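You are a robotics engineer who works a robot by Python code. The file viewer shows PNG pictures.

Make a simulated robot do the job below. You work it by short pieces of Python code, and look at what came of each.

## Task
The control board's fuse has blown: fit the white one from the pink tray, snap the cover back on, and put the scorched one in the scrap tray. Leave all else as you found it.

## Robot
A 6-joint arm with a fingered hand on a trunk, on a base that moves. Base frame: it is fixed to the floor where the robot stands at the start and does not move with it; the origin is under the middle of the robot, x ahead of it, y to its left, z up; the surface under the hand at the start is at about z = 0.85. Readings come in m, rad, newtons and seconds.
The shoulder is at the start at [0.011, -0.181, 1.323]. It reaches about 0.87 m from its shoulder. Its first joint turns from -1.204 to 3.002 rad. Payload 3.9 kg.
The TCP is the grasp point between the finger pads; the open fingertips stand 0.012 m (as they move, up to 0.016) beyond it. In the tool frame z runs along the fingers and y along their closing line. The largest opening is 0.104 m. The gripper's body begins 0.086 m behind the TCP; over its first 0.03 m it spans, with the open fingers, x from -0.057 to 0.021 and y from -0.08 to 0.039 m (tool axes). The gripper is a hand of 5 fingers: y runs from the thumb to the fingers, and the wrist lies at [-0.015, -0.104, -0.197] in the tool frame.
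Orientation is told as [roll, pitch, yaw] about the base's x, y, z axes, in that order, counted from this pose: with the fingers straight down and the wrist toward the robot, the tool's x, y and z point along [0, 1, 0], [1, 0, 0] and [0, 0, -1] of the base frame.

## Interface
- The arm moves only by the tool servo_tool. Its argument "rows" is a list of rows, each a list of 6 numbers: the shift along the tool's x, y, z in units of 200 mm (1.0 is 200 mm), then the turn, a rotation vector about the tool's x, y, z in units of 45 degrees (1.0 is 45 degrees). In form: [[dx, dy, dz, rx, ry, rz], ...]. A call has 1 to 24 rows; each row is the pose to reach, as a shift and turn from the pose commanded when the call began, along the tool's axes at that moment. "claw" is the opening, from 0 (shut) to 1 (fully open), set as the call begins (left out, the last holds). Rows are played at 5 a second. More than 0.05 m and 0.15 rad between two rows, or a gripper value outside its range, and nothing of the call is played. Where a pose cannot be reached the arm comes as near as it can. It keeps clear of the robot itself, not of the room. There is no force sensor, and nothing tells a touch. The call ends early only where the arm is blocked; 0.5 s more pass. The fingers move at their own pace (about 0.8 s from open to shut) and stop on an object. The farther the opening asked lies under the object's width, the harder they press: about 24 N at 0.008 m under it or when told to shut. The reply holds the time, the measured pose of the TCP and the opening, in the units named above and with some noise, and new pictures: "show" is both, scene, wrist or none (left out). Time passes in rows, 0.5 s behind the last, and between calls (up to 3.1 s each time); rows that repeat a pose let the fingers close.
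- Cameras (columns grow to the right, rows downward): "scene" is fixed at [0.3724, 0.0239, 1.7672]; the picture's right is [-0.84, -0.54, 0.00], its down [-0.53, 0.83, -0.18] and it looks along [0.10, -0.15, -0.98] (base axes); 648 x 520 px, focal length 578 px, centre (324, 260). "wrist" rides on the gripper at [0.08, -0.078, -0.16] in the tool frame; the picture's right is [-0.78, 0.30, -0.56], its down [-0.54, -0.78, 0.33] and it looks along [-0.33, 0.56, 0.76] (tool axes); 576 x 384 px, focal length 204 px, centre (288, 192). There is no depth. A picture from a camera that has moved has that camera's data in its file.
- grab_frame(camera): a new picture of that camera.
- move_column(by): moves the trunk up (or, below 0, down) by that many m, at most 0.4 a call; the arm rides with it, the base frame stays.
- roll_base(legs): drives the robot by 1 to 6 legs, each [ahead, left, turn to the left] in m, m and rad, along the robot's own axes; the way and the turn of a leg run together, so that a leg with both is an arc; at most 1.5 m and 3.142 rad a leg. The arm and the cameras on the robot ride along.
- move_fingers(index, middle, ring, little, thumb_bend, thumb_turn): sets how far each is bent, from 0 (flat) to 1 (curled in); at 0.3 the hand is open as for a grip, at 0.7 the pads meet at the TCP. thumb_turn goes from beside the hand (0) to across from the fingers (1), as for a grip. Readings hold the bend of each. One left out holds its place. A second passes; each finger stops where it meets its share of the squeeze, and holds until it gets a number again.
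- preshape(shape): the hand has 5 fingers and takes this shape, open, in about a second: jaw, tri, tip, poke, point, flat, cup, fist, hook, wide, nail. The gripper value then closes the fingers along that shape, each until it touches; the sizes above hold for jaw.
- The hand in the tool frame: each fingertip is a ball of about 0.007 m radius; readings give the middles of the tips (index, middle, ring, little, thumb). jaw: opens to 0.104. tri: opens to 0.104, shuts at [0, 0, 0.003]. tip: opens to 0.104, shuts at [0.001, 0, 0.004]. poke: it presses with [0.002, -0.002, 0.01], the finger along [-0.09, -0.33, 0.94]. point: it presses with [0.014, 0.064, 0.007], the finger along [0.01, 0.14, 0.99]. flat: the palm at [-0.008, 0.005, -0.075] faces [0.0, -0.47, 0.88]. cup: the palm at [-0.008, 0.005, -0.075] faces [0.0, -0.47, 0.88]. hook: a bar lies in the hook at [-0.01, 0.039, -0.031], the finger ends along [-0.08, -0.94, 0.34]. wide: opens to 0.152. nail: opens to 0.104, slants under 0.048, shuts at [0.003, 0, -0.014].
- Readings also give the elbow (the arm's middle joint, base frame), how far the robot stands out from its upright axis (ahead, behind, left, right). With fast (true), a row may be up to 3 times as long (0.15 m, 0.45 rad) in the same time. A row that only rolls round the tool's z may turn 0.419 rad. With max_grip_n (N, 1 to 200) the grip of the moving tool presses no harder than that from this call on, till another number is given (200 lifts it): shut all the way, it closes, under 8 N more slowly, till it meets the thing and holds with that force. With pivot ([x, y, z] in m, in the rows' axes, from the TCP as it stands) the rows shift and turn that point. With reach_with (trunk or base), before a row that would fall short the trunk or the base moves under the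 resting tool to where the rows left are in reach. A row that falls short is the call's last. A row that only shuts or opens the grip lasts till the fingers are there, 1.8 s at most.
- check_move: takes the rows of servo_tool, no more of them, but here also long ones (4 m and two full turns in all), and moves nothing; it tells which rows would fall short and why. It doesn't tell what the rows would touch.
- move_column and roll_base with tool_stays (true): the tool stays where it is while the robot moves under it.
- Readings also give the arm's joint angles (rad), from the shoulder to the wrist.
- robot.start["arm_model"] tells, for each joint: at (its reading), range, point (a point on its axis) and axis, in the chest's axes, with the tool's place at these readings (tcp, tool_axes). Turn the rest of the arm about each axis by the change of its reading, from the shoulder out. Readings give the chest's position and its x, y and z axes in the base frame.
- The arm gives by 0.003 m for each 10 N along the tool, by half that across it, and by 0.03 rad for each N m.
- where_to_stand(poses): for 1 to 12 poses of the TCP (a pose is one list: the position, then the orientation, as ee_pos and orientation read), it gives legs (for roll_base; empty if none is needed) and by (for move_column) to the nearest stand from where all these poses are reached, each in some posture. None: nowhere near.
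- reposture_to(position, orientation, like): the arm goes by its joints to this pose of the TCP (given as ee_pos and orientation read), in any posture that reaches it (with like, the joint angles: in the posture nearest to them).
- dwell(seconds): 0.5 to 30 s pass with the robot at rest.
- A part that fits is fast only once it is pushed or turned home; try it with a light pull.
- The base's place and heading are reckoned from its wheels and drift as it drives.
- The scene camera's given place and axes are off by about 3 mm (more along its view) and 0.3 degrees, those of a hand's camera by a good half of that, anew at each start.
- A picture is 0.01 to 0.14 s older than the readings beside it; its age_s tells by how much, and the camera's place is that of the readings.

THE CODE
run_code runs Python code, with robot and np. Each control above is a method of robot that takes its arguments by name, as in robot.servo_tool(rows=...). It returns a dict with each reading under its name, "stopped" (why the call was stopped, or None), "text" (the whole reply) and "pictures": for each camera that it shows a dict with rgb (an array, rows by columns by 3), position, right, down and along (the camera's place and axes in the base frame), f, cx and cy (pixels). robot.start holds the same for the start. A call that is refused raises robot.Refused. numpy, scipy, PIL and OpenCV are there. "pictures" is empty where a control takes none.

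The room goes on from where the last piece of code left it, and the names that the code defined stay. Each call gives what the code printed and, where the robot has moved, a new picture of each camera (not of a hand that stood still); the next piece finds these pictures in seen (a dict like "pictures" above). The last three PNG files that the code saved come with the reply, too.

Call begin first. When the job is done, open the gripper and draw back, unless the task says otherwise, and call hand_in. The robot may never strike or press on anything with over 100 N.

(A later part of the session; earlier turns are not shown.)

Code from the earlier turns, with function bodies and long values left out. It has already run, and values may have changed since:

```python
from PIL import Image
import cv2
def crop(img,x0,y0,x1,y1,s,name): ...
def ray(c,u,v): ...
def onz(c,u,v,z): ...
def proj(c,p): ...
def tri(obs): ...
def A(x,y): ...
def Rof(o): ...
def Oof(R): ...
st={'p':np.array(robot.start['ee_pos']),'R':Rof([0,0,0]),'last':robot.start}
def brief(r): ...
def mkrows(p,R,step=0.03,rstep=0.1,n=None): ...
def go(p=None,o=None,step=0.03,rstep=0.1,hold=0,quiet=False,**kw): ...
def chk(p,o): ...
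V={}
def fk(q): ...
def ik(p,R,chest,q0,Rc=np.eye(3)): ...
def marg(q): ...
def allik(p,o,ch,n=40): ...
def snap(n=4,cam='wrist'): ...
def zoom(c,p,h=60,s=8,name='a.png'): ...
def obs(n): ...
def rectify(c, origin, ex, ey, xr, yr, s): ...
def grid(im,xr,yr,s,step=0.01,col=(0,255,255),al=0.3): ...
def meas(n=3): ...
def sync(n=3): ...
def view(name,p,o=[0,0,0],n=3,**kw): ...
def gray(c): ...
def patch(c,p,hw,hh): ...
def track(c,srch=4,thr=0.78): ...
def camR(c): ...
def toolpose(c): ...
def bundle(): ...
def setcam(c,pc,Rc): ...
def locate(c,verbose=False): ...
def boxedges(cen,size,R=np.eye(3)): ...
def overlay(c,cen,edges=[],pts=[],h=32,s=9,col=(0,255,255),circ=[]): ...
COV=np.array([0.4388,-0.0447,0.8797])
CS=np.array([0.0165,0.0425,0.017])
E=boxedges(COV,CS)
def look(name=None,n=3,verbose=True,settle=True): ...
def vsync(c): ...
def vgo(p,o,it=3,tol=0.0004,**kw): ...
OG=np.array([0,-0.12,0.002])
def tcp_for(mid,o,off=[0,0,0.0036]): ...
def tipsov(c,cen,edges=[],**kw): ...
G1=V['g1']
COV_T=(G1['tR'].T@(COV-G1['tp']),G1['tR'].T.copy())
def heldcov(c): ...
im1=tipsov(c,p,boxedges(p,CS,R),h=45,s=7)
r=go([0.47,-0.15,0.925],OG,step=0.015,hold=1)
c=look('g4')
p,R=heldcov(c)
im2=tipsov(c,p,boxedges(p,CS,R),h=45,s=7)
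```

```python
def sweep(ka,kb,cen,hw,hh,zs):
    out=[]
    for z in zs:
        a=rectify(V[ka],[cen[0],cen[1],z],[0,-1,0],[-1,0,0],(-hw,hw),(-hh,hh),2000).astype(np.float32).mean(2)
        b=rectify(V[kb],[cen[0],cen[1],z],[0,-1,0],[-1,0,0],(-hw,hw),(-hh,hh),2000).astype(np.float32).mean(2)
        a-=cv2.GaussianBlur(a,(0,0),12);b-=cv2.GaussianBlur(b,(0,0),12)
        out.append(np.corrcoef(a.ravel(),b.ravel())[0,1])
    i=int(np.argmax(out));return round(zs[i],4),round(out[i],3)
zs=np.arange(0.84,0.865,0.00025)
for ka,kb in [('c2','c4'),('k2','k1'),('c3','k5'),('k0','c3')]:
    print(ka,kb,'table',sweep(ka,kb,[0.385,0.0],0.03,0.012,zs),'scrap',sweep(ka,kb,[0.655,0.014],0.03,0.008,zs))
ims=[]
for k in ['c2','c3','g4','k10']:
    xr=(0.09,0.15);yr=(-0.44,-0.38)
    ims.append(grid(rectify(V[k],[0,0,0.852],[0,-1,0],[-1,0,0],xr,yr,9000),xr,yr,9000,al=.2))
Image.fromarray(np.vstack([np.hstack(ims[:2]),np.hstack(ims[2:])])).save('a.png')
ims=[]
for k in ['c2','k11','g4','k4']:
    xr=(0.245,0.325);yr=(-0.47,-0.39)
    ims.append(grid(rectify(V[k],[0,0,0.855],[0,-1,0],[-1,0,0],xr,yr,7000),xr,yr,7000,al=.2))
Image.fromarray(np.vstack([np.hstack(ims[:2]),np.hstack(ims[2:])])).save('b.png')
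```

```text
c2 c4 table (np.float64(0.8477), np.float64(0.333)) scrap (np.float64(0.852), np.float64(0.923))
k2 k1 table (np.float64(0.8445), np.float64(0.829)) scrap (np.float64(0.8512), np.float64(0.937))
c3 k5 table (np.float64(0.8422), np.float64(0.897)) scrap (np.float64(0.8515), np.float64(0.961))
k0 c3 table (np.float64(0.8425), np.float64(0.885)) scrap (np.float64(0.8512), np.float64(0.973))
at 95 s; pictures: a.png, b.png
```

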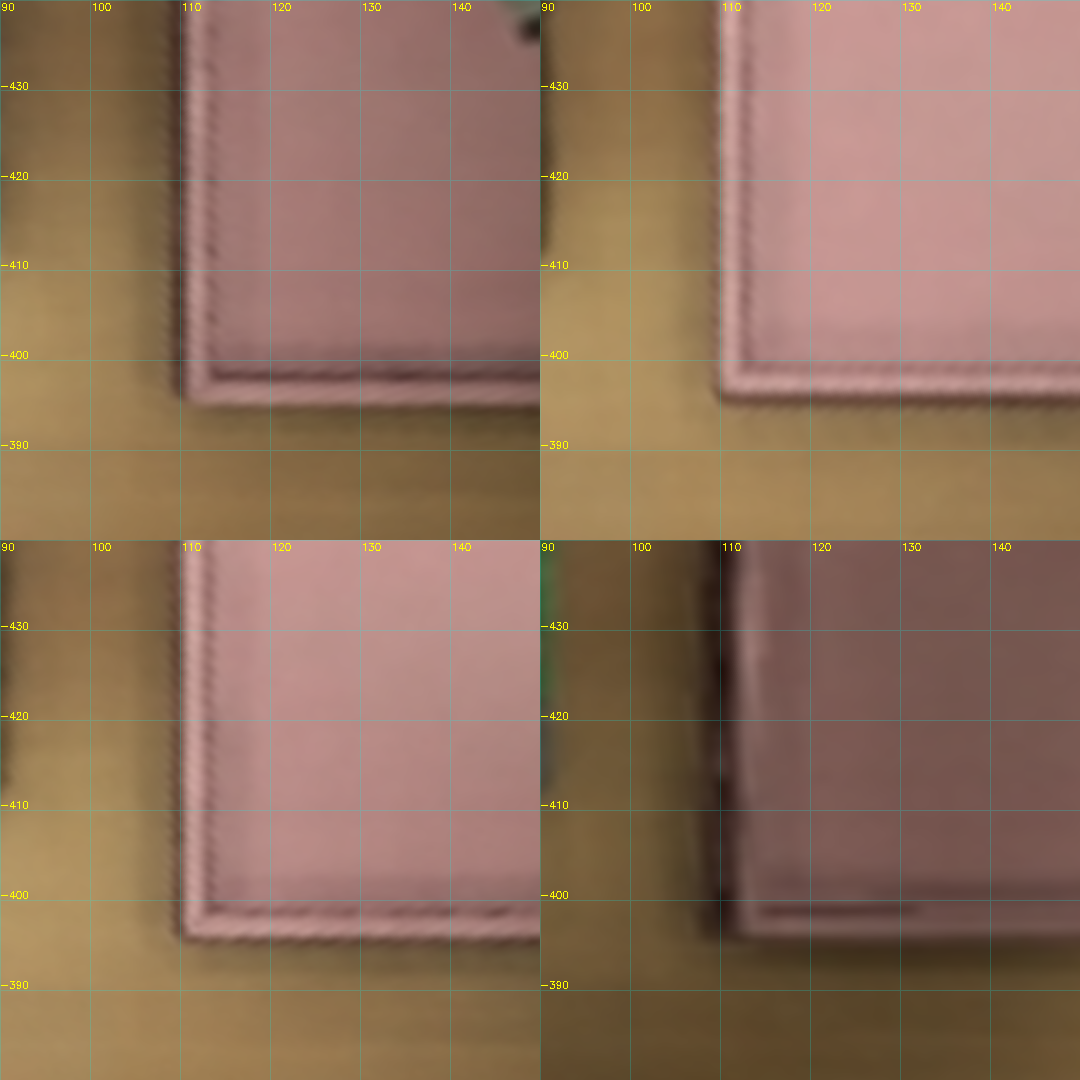

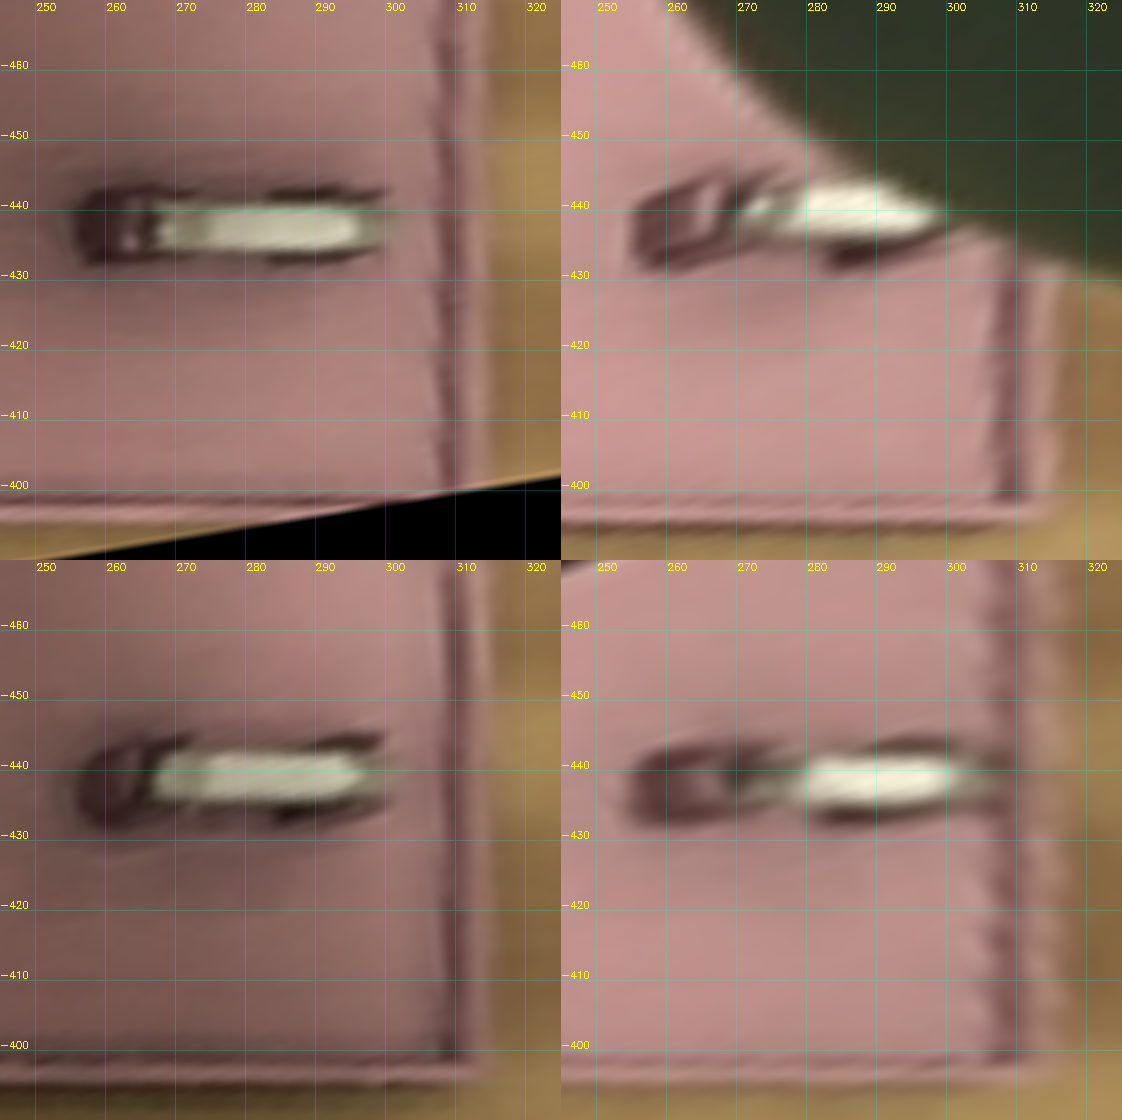

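```python
vsync(V['g4'])
r=go([0.46,-0.16,0.875],OG,step=0.01,hold=1);c=look('p0')
p,R=heldcov(c);im1=tipsov(c,p,boxedges(p,CS,R),h=45,s=7)
vsync(c)
r=go([0.46,-0.16,0.8668],OG,step=0.002,hold=1);c=look('p1')
p,R=heldcov(c);im2=tipsov(c,p,boxedges(p,CS,R),h=45,s=7);print(p)
Image.fromarray(np.hstack([im1,im2])).save('a.png')
```

```text
t 96.8 pos [ 0.4589 -0.1598  0.8739] ori [ 0.011 -0.121 -0.001] gap 0.0112 stopped None | cmd [ 0.46  -0.16   0.875] [ 0.    -0.12   0.002]
located n=18 med=0.05px tcp [ 0.4597 -0.1589  0.8741] ori [ 0.0105 -0.1195 -0.0001]
  index [ 0.4726 -0.1575  0.8714] thumb [ 0.4464 -0.1592  0.8696] mid [ 0.4595 -0.1584  0.8705] gap 0.0112
t 98.3 pos [ 0.4601 -0.1599  0.8691] ori [-0.002 -0.119  0.002] gap 0.0112 stopped None | cmd [ 0.46   -0.16    0.8668] [ 0.    -0.12   0.002]
located n=16 med=0.04px tcp [ 0.4603 -0.1608  0.8689] ori [-0.0016 -0.1173  0.0014]
  index [ 0.4732 -0.1594  0.8662] thumb [ 0.447  -0.1611  0.8644] mid [ 0.4601 -0.1602  0.8653] gap 0.0112
[ 0.4603 -0.1608  0.8622]
at 99 s; pictures: scene, wrist, a.png
```

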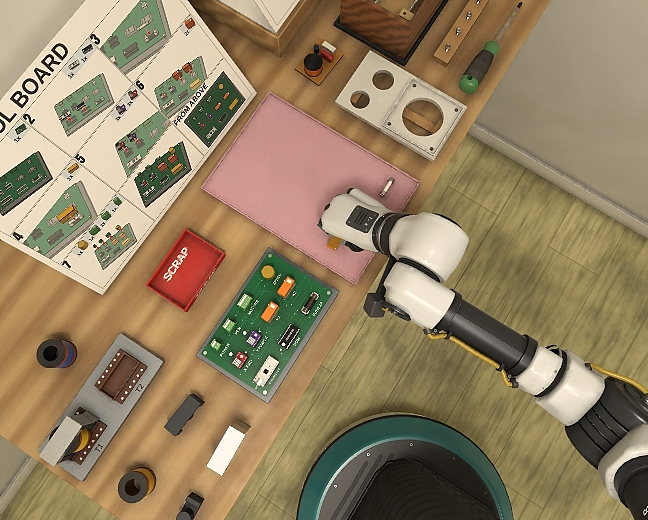

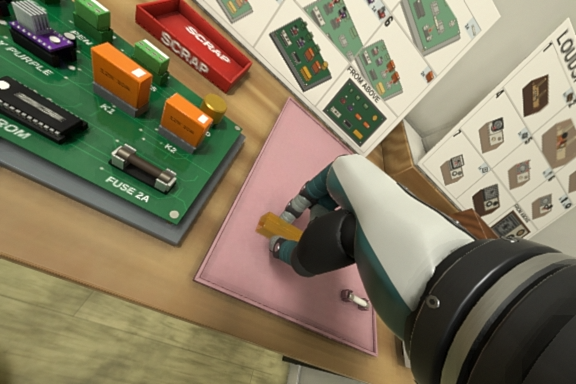

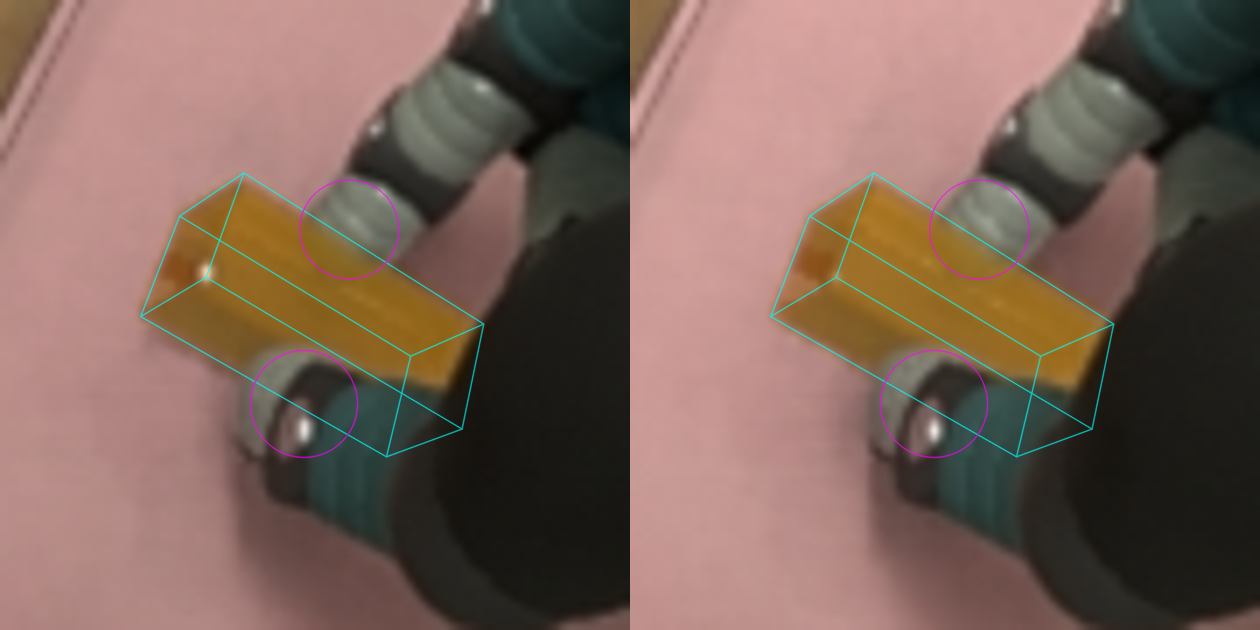

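```python
r=go(st['p']+[0,0,-0.0015],step=0.001,hold=1);c=look('p2')
p,R=heldcov(c);im2=tipsov(c,p,boxedges(p,CS,R),h=45,s=7);print(p)
Image.fromarray(im2).save('a.png')
```

```text
t 99.5 pos [ 0.4605 -0.1602  0.8686] ori [-0.002 -0.121  0.003] gap 0.0111 stopped None | cmd [ 0.46   -0.16    0.8653] [ 0.    -0.12   0.002]
located n=16 med=0.06px tcp [ 0.4604 -0.1612  0.8686] ori [-0.0015 -0.1178  0.0025]
  index [ 0.4733 -0.1598  0.8659] thumb [ 0.448  -0.1611  0.8639] mid [ 0.4606 -0.1604  0.8649] gap 0.0111
[ 0.4604 -0.1612  0.8618]
at 100 s; pictures: scene, wrist, a.png
```

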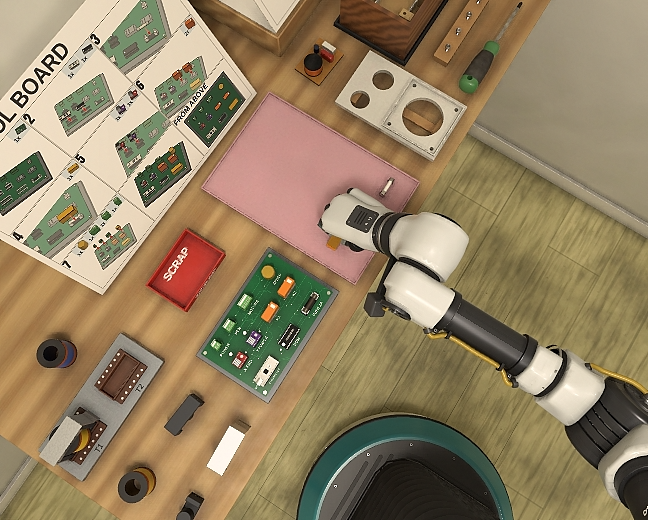

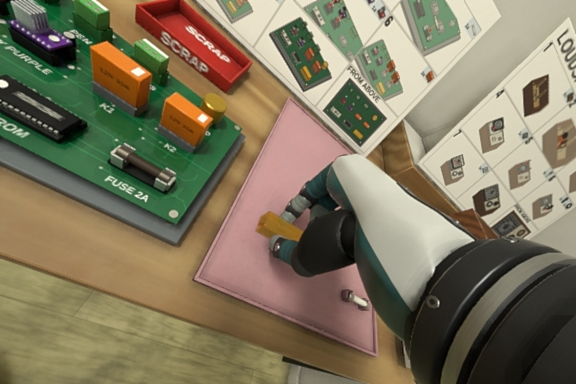

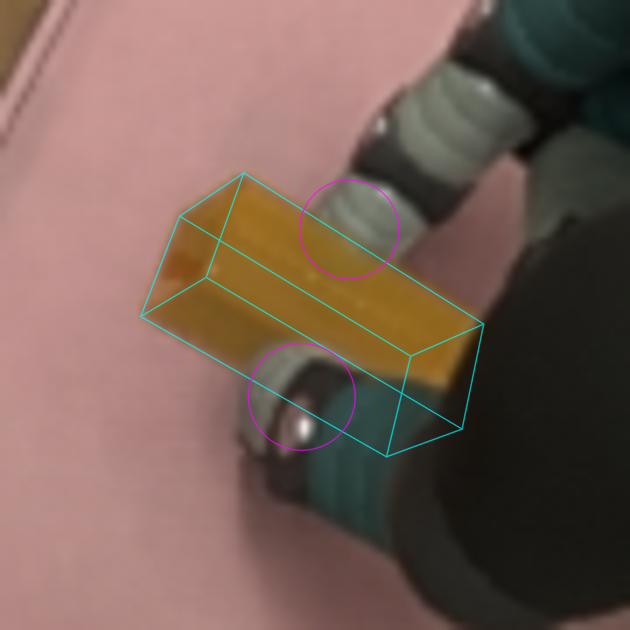

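```python
r=go(st['p']+[0,0,0.0025],step=0.002,hold=0)
r=go(hold=3,claw=0.25)
r=go(st['p']+[0,0,0.055],step=0.01,hold=1);c=look('f0');vsync(c)
im=overlay(c,[0.4604,-0.161,0.8615],boxedges([0.4604,-0.161,0.8615],CS),h=45,s=7)
Image.fromarray(im).save('a.png')
go([0.517,-0.125,0.92],[0,0,0],hold=1);c=look('f1',n=5);vsync(c)
go([0.40,-0.125,0.92],[0,0,0],hold=1);c=look('f2',n=5);vsync(c)
go([0.47,-0.05,0.93],[0,0,0],hold=1);c=look('f3',n=5);vsync(c)
FU=np.array([0.4388,-0.0447,0.880])
def fusecyl(cen,ax=[0,1,0],L=0.032,rad=0.0032,rings=(-.5,-.31,.31,.5)):
    ax=np.array(ax,float);ax/=np.linalg.norm(ax);e1=np.cross(ax,[0,0,1]);e1/=np.linalg.norm(e1);e2=np.cross(ax,e1);out=[]
    for t in rings:
        ps=[cen+ax*L*t+rad*(np.cos(a)*e1+np.sin(a)*e2) for a in np.linspace(0,2*np.pi,17)]
        out+=list(zip(ps[:-1],ps[1:]))
    out.append((cen-ax*L/2,cen+ax*L/2))
    return out
ims=[overlay(V[k],FU,[],h=30,s=7) for k in ['f1','f2','f3','g4','p1','f0']]
Image.fromarray(np.vstack([np.hstack(ims[:3]),np.hstack(ims[3:])])).save('b.png')
ims=[overlay(V[k],FU,fusecyl(FU),h=30,s=7) for k in ['f1','f2','f3','g4','p1','f0']]
Image.fromarray(np.vstack([np.hstack(ims[:3]),np.hstack(ims[3:])])).save('c.png')
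```

```text
t 100.5 pos [ 0.4602 -0.1602  0.8689] ori [-0.003 -0.12   0.002] gap 0.0111 stopped None | cmd [ 0.46   -0.16    0.8678] [ 0.    -0.12   0.002]
t 102.5 pos [ 0.46   -0.1605  0.8692] ori [-0.001 -0.12   0.002] gap 0.0293 stopped None | cmd [ 0.46   -0.16    0.8678] [ 0.    -0.12   0.002]
t 104.1 pos [ 0.4596 -0.1607  0.9226] ori [-0.003 -0.12   0.   ] gap 0.0275 stopped None | cmd [ 0.46   -0.16    0.9228] [ 0.    -0.12   0.002]
located n=21 med=0.04px tcp [ 0.4605 -0.1613  0.9225] ori [-0.0012 -0.1171  0.001 ]
  index [ 0.4812 -0.1613  0.9205] thumb [ 0.4402 -0.1617  0.9173] mid [ 0.4607 -0.1615  0.9189] gap 0.0275
t 105.9 pos [ 0.518  -0.1244  0.9202] ori [-0.005 -0.004  0.001] gap 0.0275 stopped None | cmd [ 0.517 -0.125  0.92 ] [0. 0. 0.]
located n=22 med=0.03px tcp [ 0.5175 -0.1242  0.9193] ori [-0.0037 -0.0038  0.002 ]
  index [ 0.5378 -0.1242  0.915 ] thumb [ 0.4967 -0.1246  0.9164] mid [ 0.5173 -0.1244  0.9157] gap 0.0275
t 107.8 pos [ 0.399  -0.1243  0.9215] ori [0.001 0.    0.001] gap 0.0275 stopped None | cmd [ 0.4   -0.125  0.92 ] [0. 0. 0.]
located n=31 med=0.04px tcp [ 0.3991 -0.1255  0.921 ] ori [ 0.0017 -0.0019  0.0005]
  index [ 0.4194 -0.1255  0.9167] thumb [ 0.3783 -0.1259  0.9182] mid [ 0.3989 -0.1257  0.9174] gap 0.0275
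t 109.8 pos [ 0.4696 -0.0509  0.93  ] ori [0.001 0.002 0.003] gap 0.0275 stopped None | cmd [ 0.47 -0.05  0.93] [0. 0. 0.]
located n=32 med=0.03px tcp [ 0.471  -0.0502  0.9298] ori [ 0.0024 -0.0011  0.0014]
  index [ 0.4913 -0.0502  0.9254] thumb [ 0.4502 -0.0506  0.927 ] mid [ 0.4708 -0.0504  0.9262] gap 0.0275
at 110 s; pictures: scene, wrist, a.png, b.png, c.png
```

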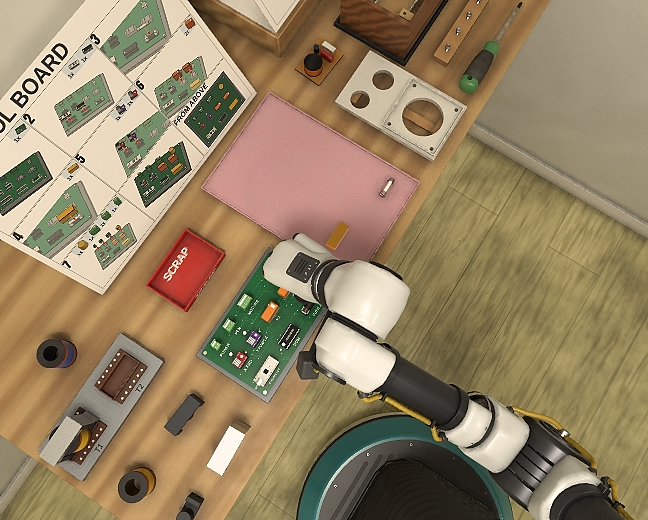

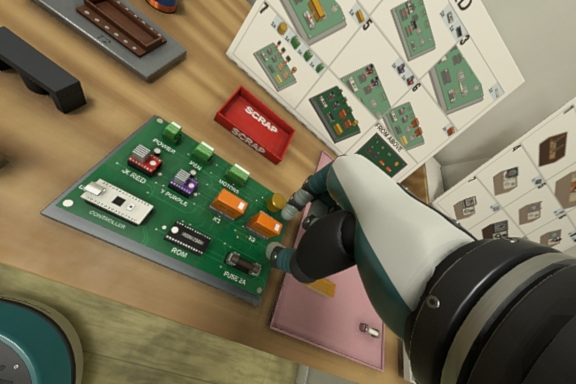

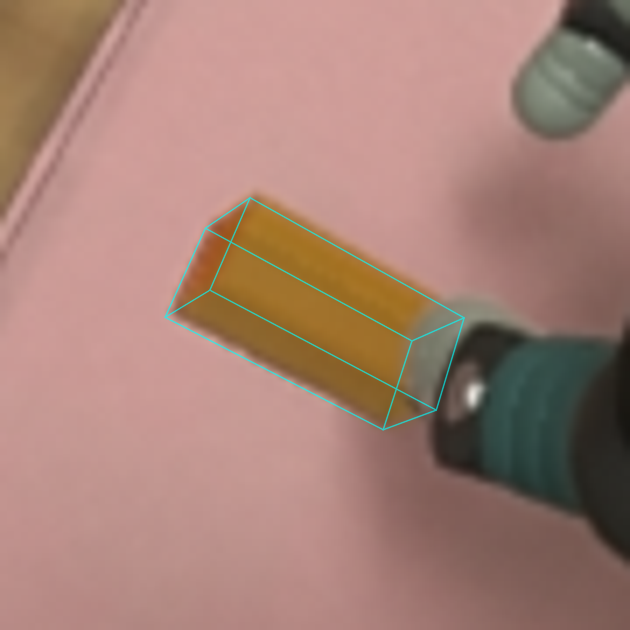

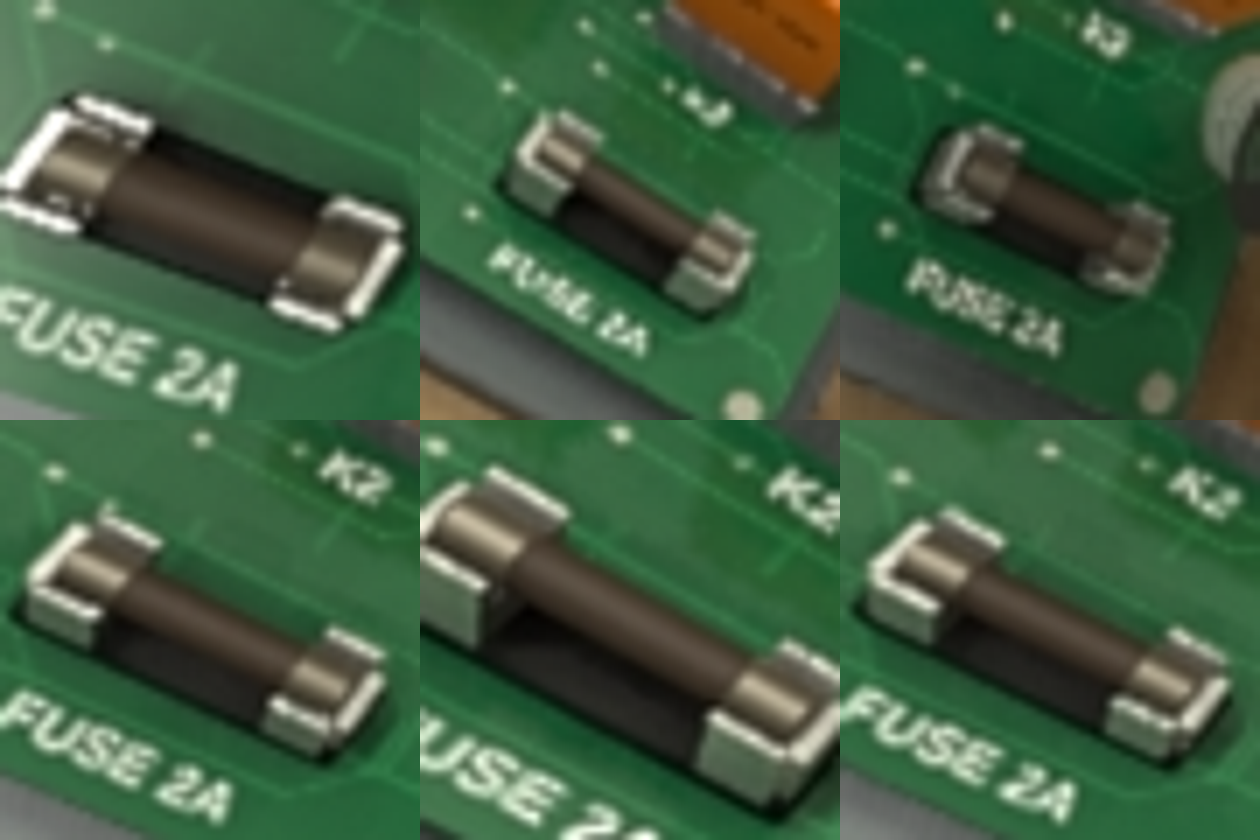

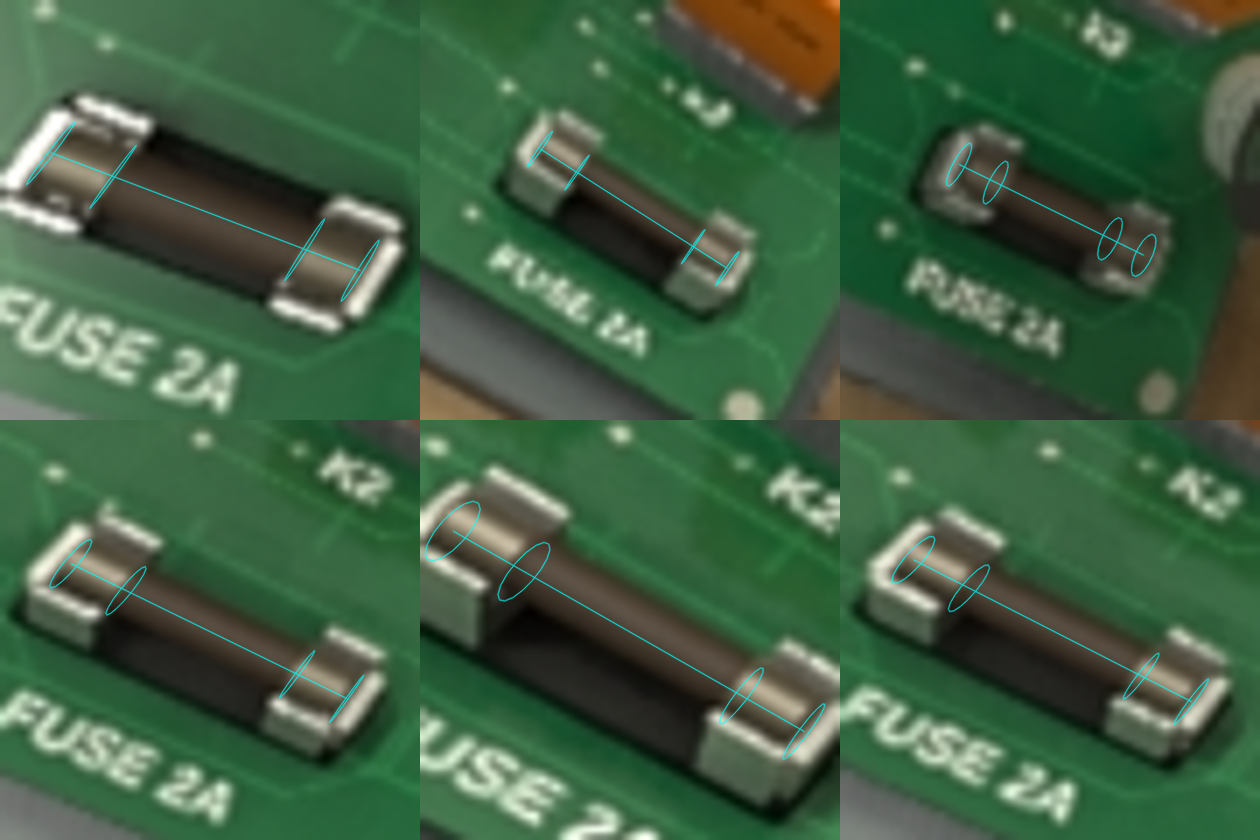

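```python
xr=(0.020,0.070);yr=(-0.450,-0.428)
ims=[]
for z in [0.8805,0.884]:
    ims.append(np.vstack([grid(rectify(V[k],[0,0,z],[0,-1,0],[-1,0,0],xr,yr,12000),xr,yr,12000,step=0.005,al=.2) for k in ['f1','g4','p1','f2']]))
Image.fromarray(np.hstack(ims)).save('a.png')
```

```text
at 110 s; pictures: a.png
```

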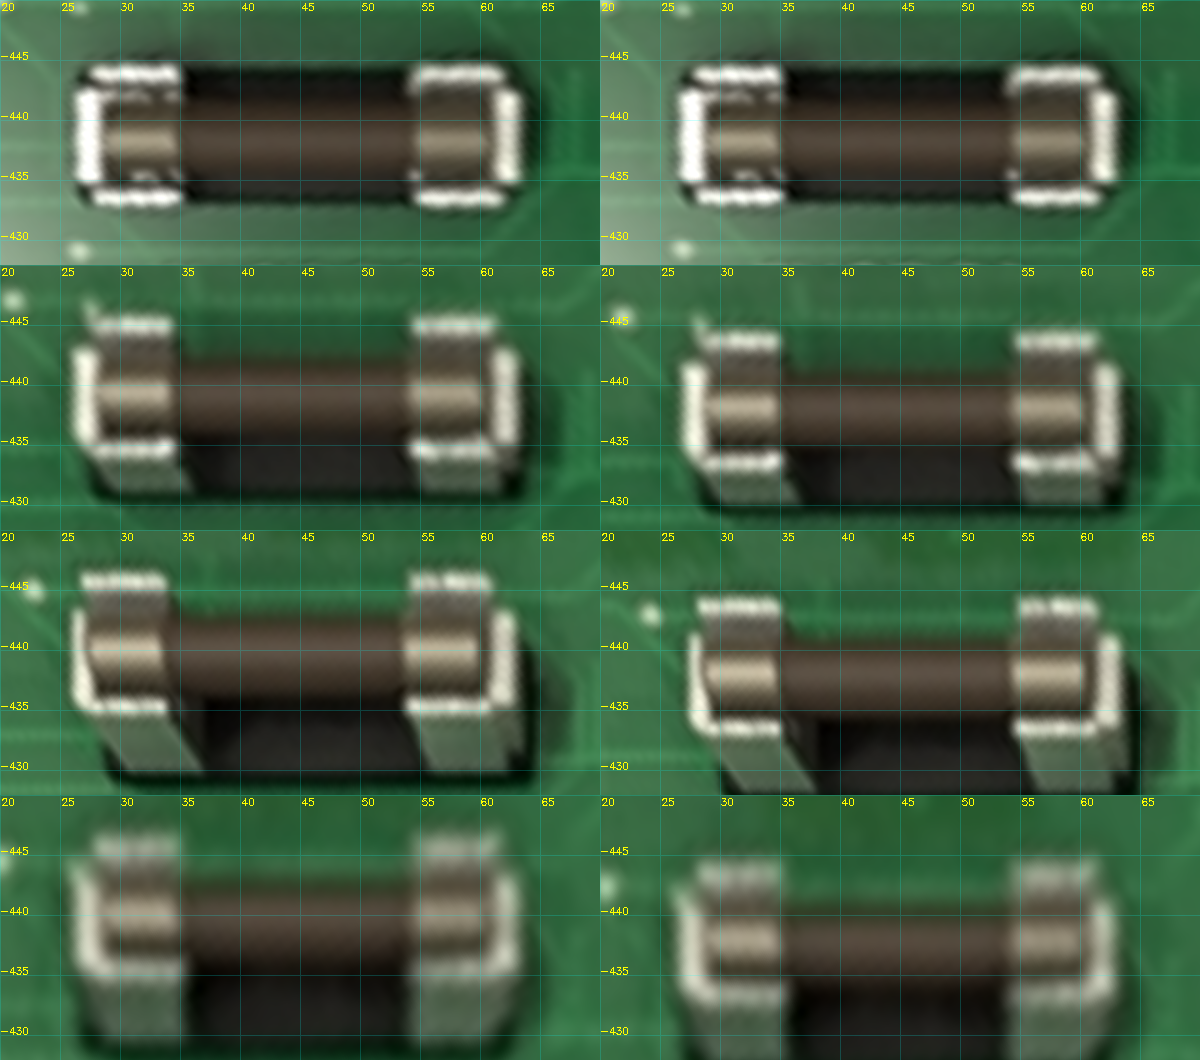

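```python
FU=np.array([0.43865,-0.0447,0.882])
OF=np.array([0,-0.06,0.002])
PF=tcp_for(FU+[0,0,-0.0003],OF,[0.0003,-0.0002,0.0036]);print(PF)
go(PF+[0,0,0.03],OF,hold=2,claw=0.135,step=0.015);c=look();vsync(c)
go(PF+[0,0,0.012],OF,hold=1,step=0.005);c=look('r0')
Image.fromarray(tipsov(c,FU,fusecyl(FU),h=40,s=10)).save('a.png')
```

```text
[ 0.4386 -0.045   0.8853]
t 111.8 pos [ 0.4378 -0.0454  0.9153] ori [-0.004 -0.053  0.002] gap 0.015 stopped None | cmd [ 0.4386 -0.045   0.9153] [ 0.    -0.06   0.002]
located n=30 med=0.03px tcp [ 0.4385 -0.0451  0.9162] ori [-0.0044 -0.0548  0.0012]
  index [ 0.4525 -0.0433  0.9126] thumb [ 0.4237 -0.0449  0.9127] mid [ 0.4381 -0.0441  0.9127] gap 0.013
t 113.6 pos [ 0.4378 -0.0459  0.8949] ori [ 0.002 -0.061  0.002] gap 0.0132 stopped None | cmd [ 0.4386 -0.045   0.8973] [ 0.    -0.06   0.002]
located n=27 med=0.03px tcp [ 0.438  -0.0454  0.8963] ori [ 0.0013 -0.0608  0.0015]
  index [ 0.452  -0.0436  0.8928] thumb [ 0.4232 -0.0453  0.8927] mid [ 0.4376 -0.0444  0.8928] gap 0.0132
at 114 s; pictures: scene, wrist, a.png
```

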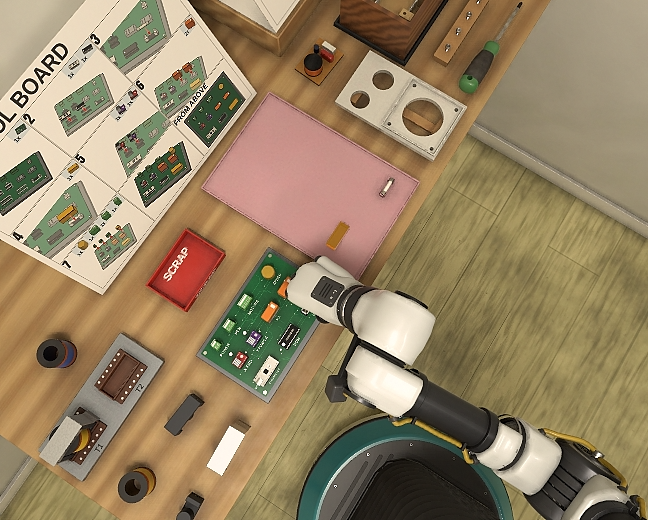

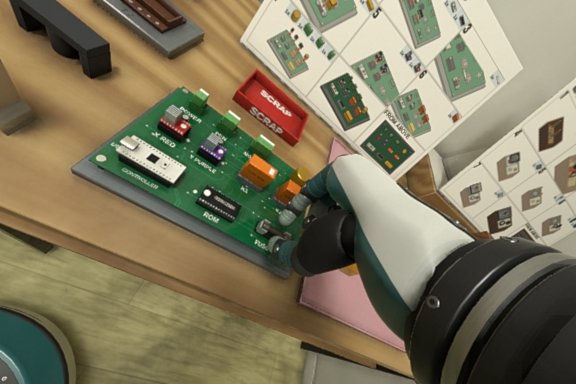

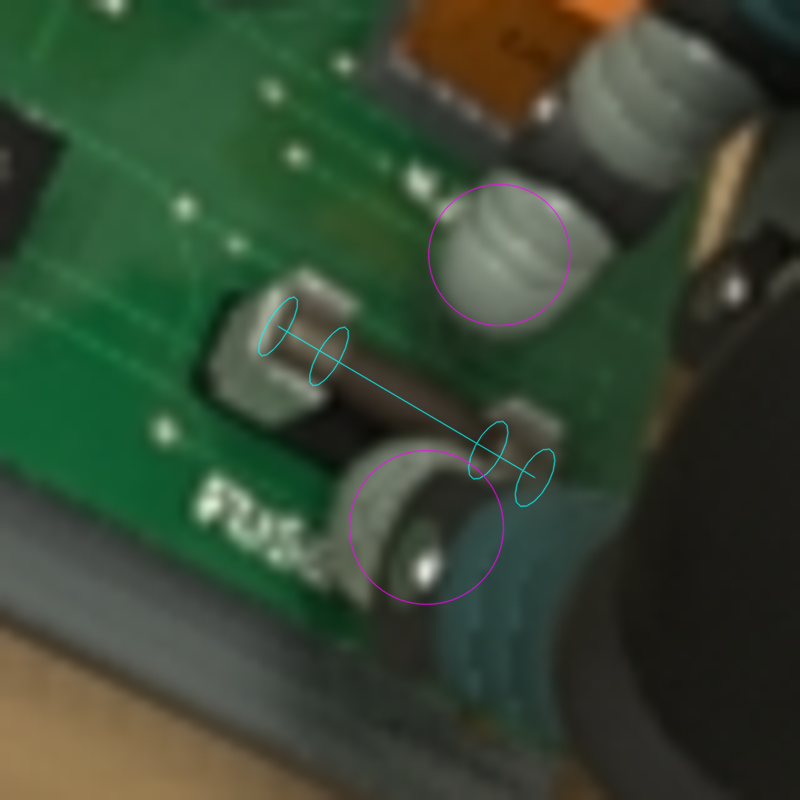

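```python
go(PF+[0.0008,0,0.0006],OF,hold=1,step=0.003);c=look('r1')
Image.fromarray(tipsov(c,FU,fusecyl(FU),h=40,s=10)).save('a.png')
```

```text
t 115.1 pos [ 0.4391 -0.044   0.8862] ori [ 0.001 -0.064  0.001] gap 0.0132 stopped None | cmd [ 0.4394 -0.045   0.8859] [ 0.    -0.06   0.002]
located n=25 med=0.03px tcp [ 0.4385 -0.0442  0.8853] ori [ 0.0023 -0.0611  0.0019]
  index [ 0.4525 -0.0424  0.8819] thumb [ 0.4237 -0.044   0.8817] mid [ 0.4381 -0.0432  0.8818] gap 0.0134
at 116 s; pictures: scene, wrist, a.png
```

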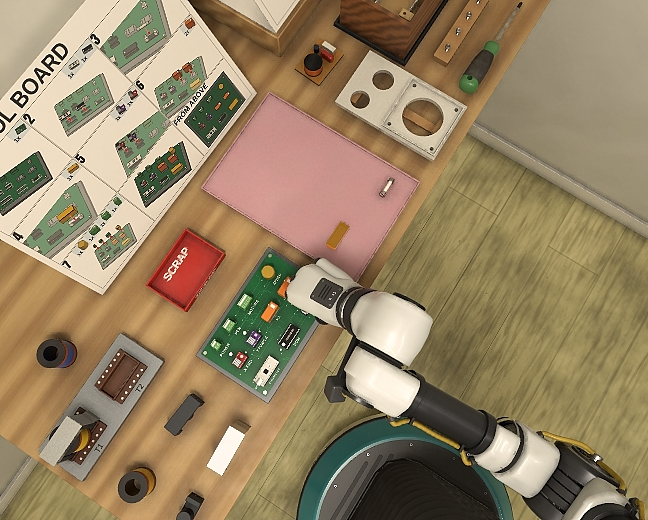

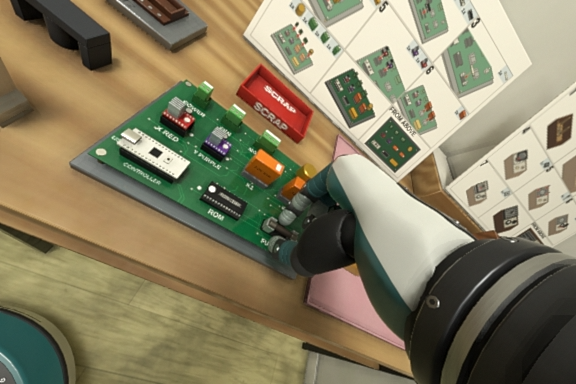

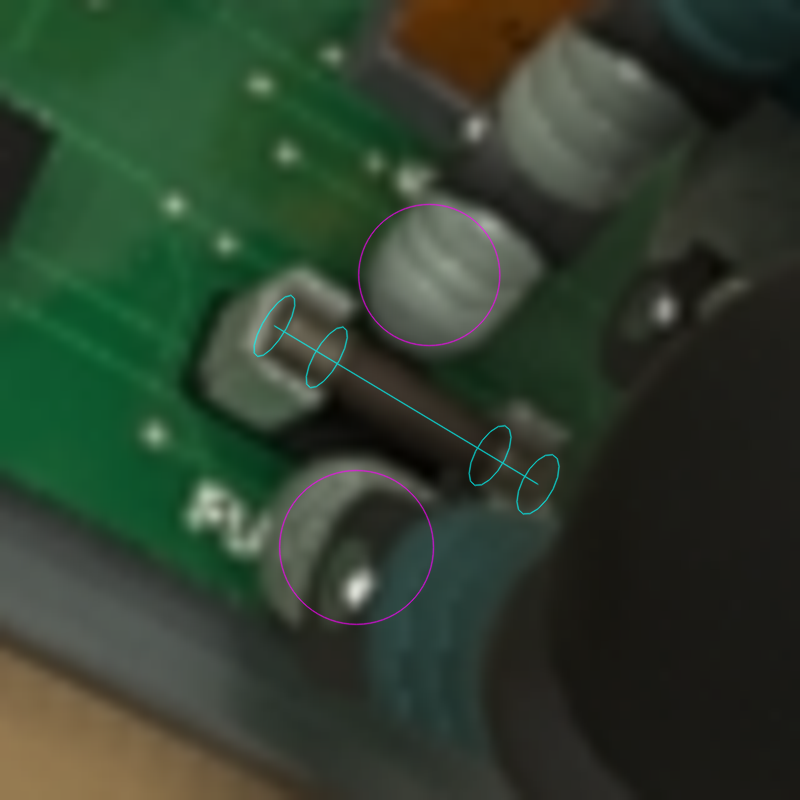

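```python
go(st['p']+[0.0002,-0.0014,0],hold=1);c=look('r2')
r=go(hold=5,claw=0.0,max_grip_n=15);c=look('r3');print(st['last']['fingertips'])
Image.fromarray(np.hstack([tipsov(V['r2'],FU,fusecyl(FU),h=35,s=9),tipsov(c,FU,fusecyl(FU),h=35,s=9)])).save('a.png')
```

```text
t 116.3 pos [ 0.4392 -0.0453  0.8841] ori [ 0.003 -0.06   0.   ] gap 0.0142 stopped None | cmd [ 0.4396 -0.0464  0.8859] [ 0.    -0.06   0.002]
located n=26 med=0.03px tcp [ 0.439  -0.0461  0.8853] ori [ 0.0021 -0.062   0.0012]
  index [ 0.453  -0.0442  0.8818] thumb [ 0.4242 -0.0459  0.8816] mid [ 0.4386 -0.0451  0.8817] gap 0.0142
t 119.0 pos [ 0.4383 -0.0475  0.8845] ori [ 0.001 -0.06   0.   ] gap 0.0025 stopped None | cmd [ 0.4396 -0.0464  0.8859] [ 0.    -0.06   0.002]
located n=26 med=0.04px tcp [ 0.4387 -0.047   0.8845] ori [ 0.     -0.0616 -0.0001]
  index [ 0.4457 -0.0442  0.8815] thumb [ 0.4317 -0.0465  0.8808] mid [ 0.4387 -0.0453  0.8811] gap 0.0027
[[0.0028, 0.0068, 0.0035], [-0.0081, -0.0032, -0.0582], [-0.0253, -0.0038, -0.0661], [-0.0363, -0.0052, -0.0698], [0.0005, -0.0072, 0.0033]]
at 120 s; pictures: scene, wrist, a.png
```

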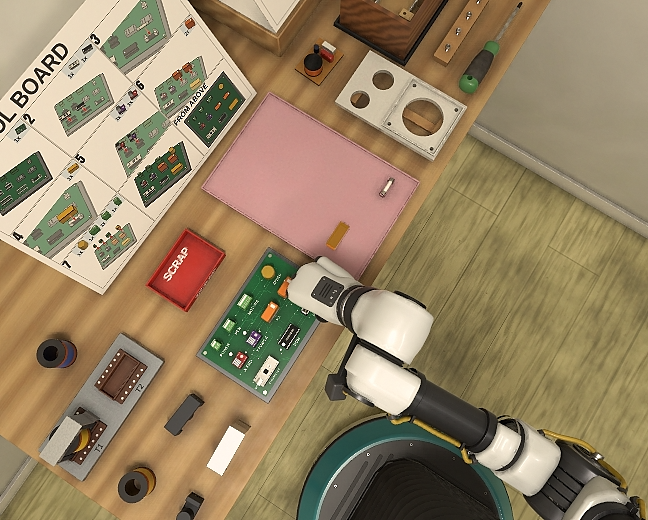

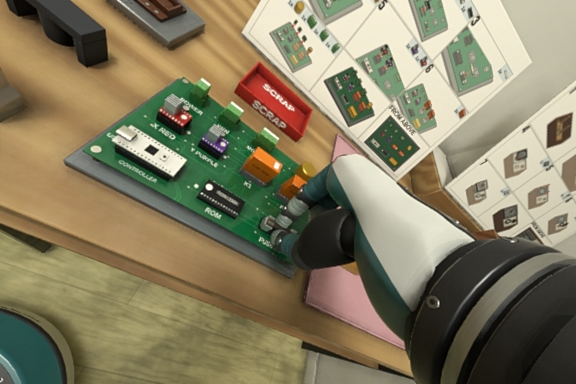

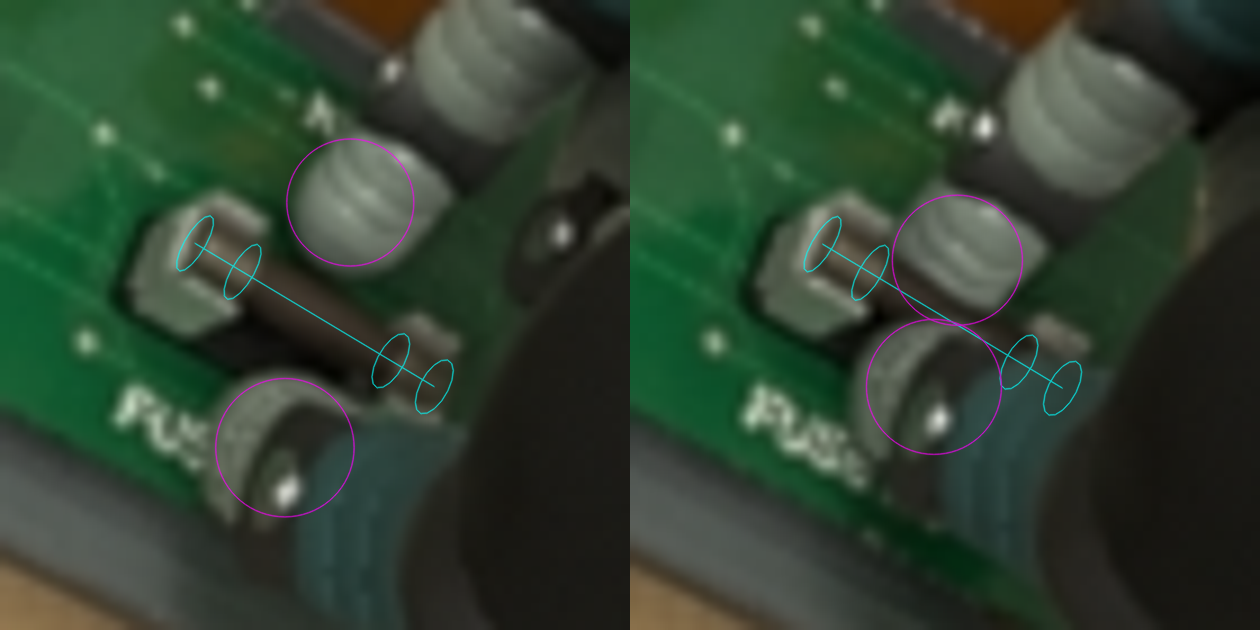

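```python
R3=V['r3'];FU_T=(R3['tR'].T@(FU-R3['tp']),R3['tR'].T@np.array([0,1,0.]));print(FU_T)
def heldfuse(c,T=None):
    T=T or FU_T
    return c['tp']+c['tR']@T[0],c['tR']@T[1]
go(st['p']+[-0.0005,0,0.007],hold=1,step=0.001);c=look('r4');print(st['last']['fingertips'])
p,a=heldfuse(c)
Image.fromarray(np.hstack([overlay(c,FU,[],h=35,s=9),tipsov(c,FU,fusecyl(p,a),h=35,s=9)])).save('a.png')
```

```text
(array([ 0.0023, -0.0002,  0.0025]), array([ 1.    , -0.0001,  0.    ]))
t 121.8 pos [ 0.4388 -0.046   0.8911] ori [ 0.002 -0.063  0.001] gap 0.0002 stopped None | cmd [ 0.4391 -0.0464  0.8929] [ 0.    -0.06   0.002]
located n=30 med=0.04px tcp [ 0.4386 -0.0456  0.8914] ori [ 0.0016 -0.062   0.0012]
  index [ 0.4418 -0.0443  0.8889] thumb [ 0.434  -0.0491  0.8897] mid [ 0.4379 -0.0467  0.8893] gap 0.0002
[[0.0013, 0.003, 0.0027], [-0.0088, -0.0035, -0.0584], [-0.0244, -0.0053, -0.0645], [-0.0364, -0.0059, -0.0698], [-0.0035, -0.0047, 0.0014]]
at 122 s; pictures: scene, wrist, a.png
```

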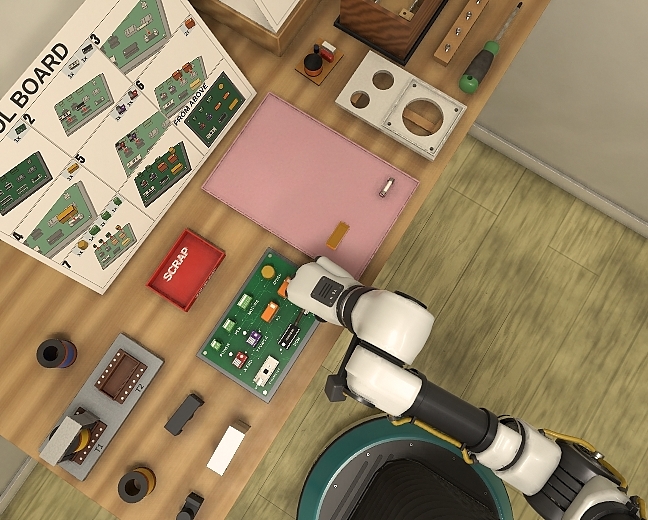

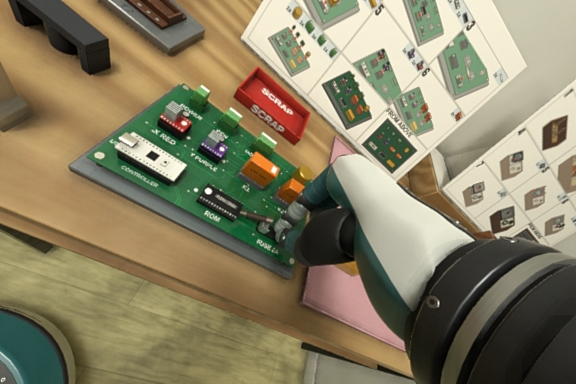

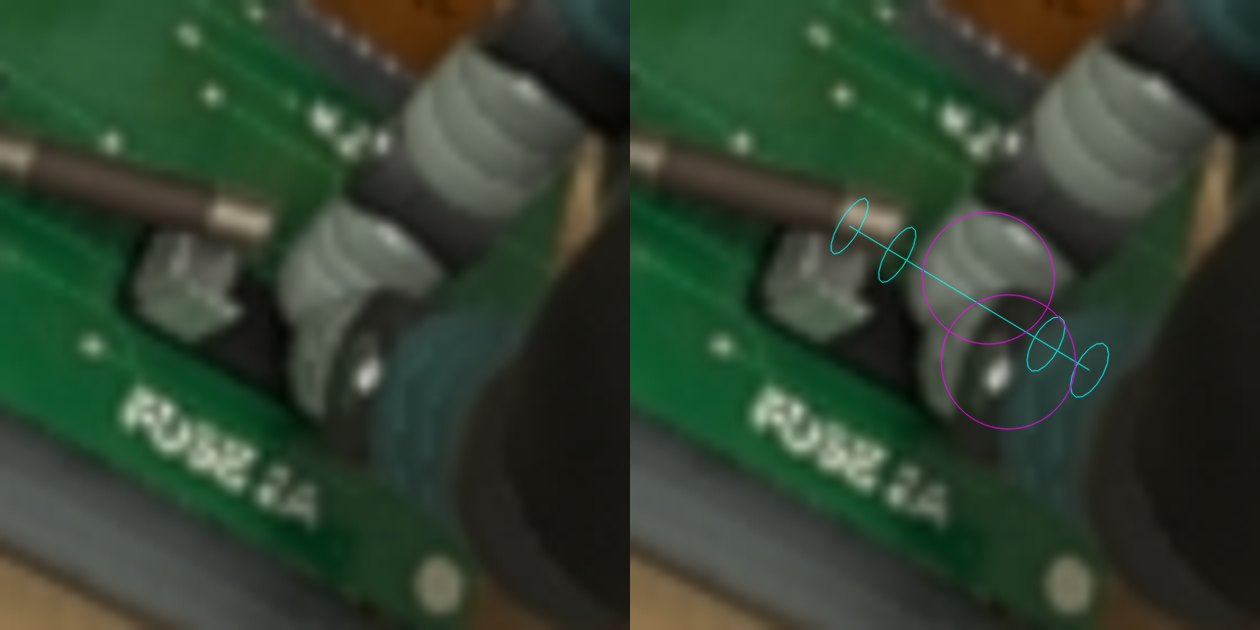

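```python
go(st['p']+[0,0,0.035],hold=0,step=0.008)
go(hold=2,claw=0.2);c=look('s0');vsync(c)
go([0.517,-0.10,0.925],[0,0,0],hold=1);c=look('s1',n=5);vsync(c)
go([0.41,-0.10,0.925],[0,0,0],hold=1);c=look('s2',n=5);vsync(c)
C0=np.array([0.44,-0.015,0.88])
ims=[overlay(V[k],C0,[],h=42,s=7) for k in ['r4','s0','s1','s2']]
Image.fromarray(np.vstack([np.hstack(ims[:2]),np.hstack(ims[2:])])).save('a.png')
```

```text
t 123.9 pos [ 0.44   -0.0455  0.9284] ori [ 0.001 -0.062  0.   ] gap 0.0002 stopped None | cmd [ 0.4391 -0.0464  0.9279] [ 0.    -0.06   0.002]
t 125.2 pos [ 0.4384 -0.0451  0.9261] ori [ 0.001 -0.062  0.   ] gap 0.0219 stopped None | cmd [ 0.4391 -0.0464  0.9279] [ 0.    -0.06   0.002]
located n=31 med=0.04px tcp [ 0.4388 -0.0456  0.9275] ori [-0.     -0.0618  0.0007]
  index [ 0.457  -0.0459  0.9247] thumb [ 0.4202 -0.0458  0.923 ] mid [ 0.4386 -0.0458  0.9238] gap 0.0219
t 127.2 pos [ 0.515  -0.1019  0.925 ] ori [ 0.002 -0.005  0.   ] gap 0.0219 stopped None | cmd [ 0.517 -0.1    0.925] [0. 0. 0.]
located n=26 med=0.03px tcp [ 0.5167 -0.1022  0.9235] ori [ 0.0014 -0.0049  0.0015]
  index [ 0.5348 -0.1025  0.9197] thumb [ 0.4979 -0.1024  0.9202] mid [ 0.5163 -0.1025  0.9199] gap 0.0219
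t 129.2 pos [ 0.4108 -0.0977  0.9251] ori [0.001 0.003 0.001] gap 0.0219 stopped None | cmd [ 0.41  -0.1    0.925] [0. 0. 0.]
located n=32 med=0.04px tcp [ 0.4099 -0.0977  0.9264] ori [ 0.0013  0.0023 -0.0004]
  index [ 0.4279 -0.098   0.9225] thumb [ 0.391  -0.0979  0.9232] mid [ 0.4095 -0.0979  0.9228] gap 0.0219
at 130 s; pictures: scene, wrist, a.png
```

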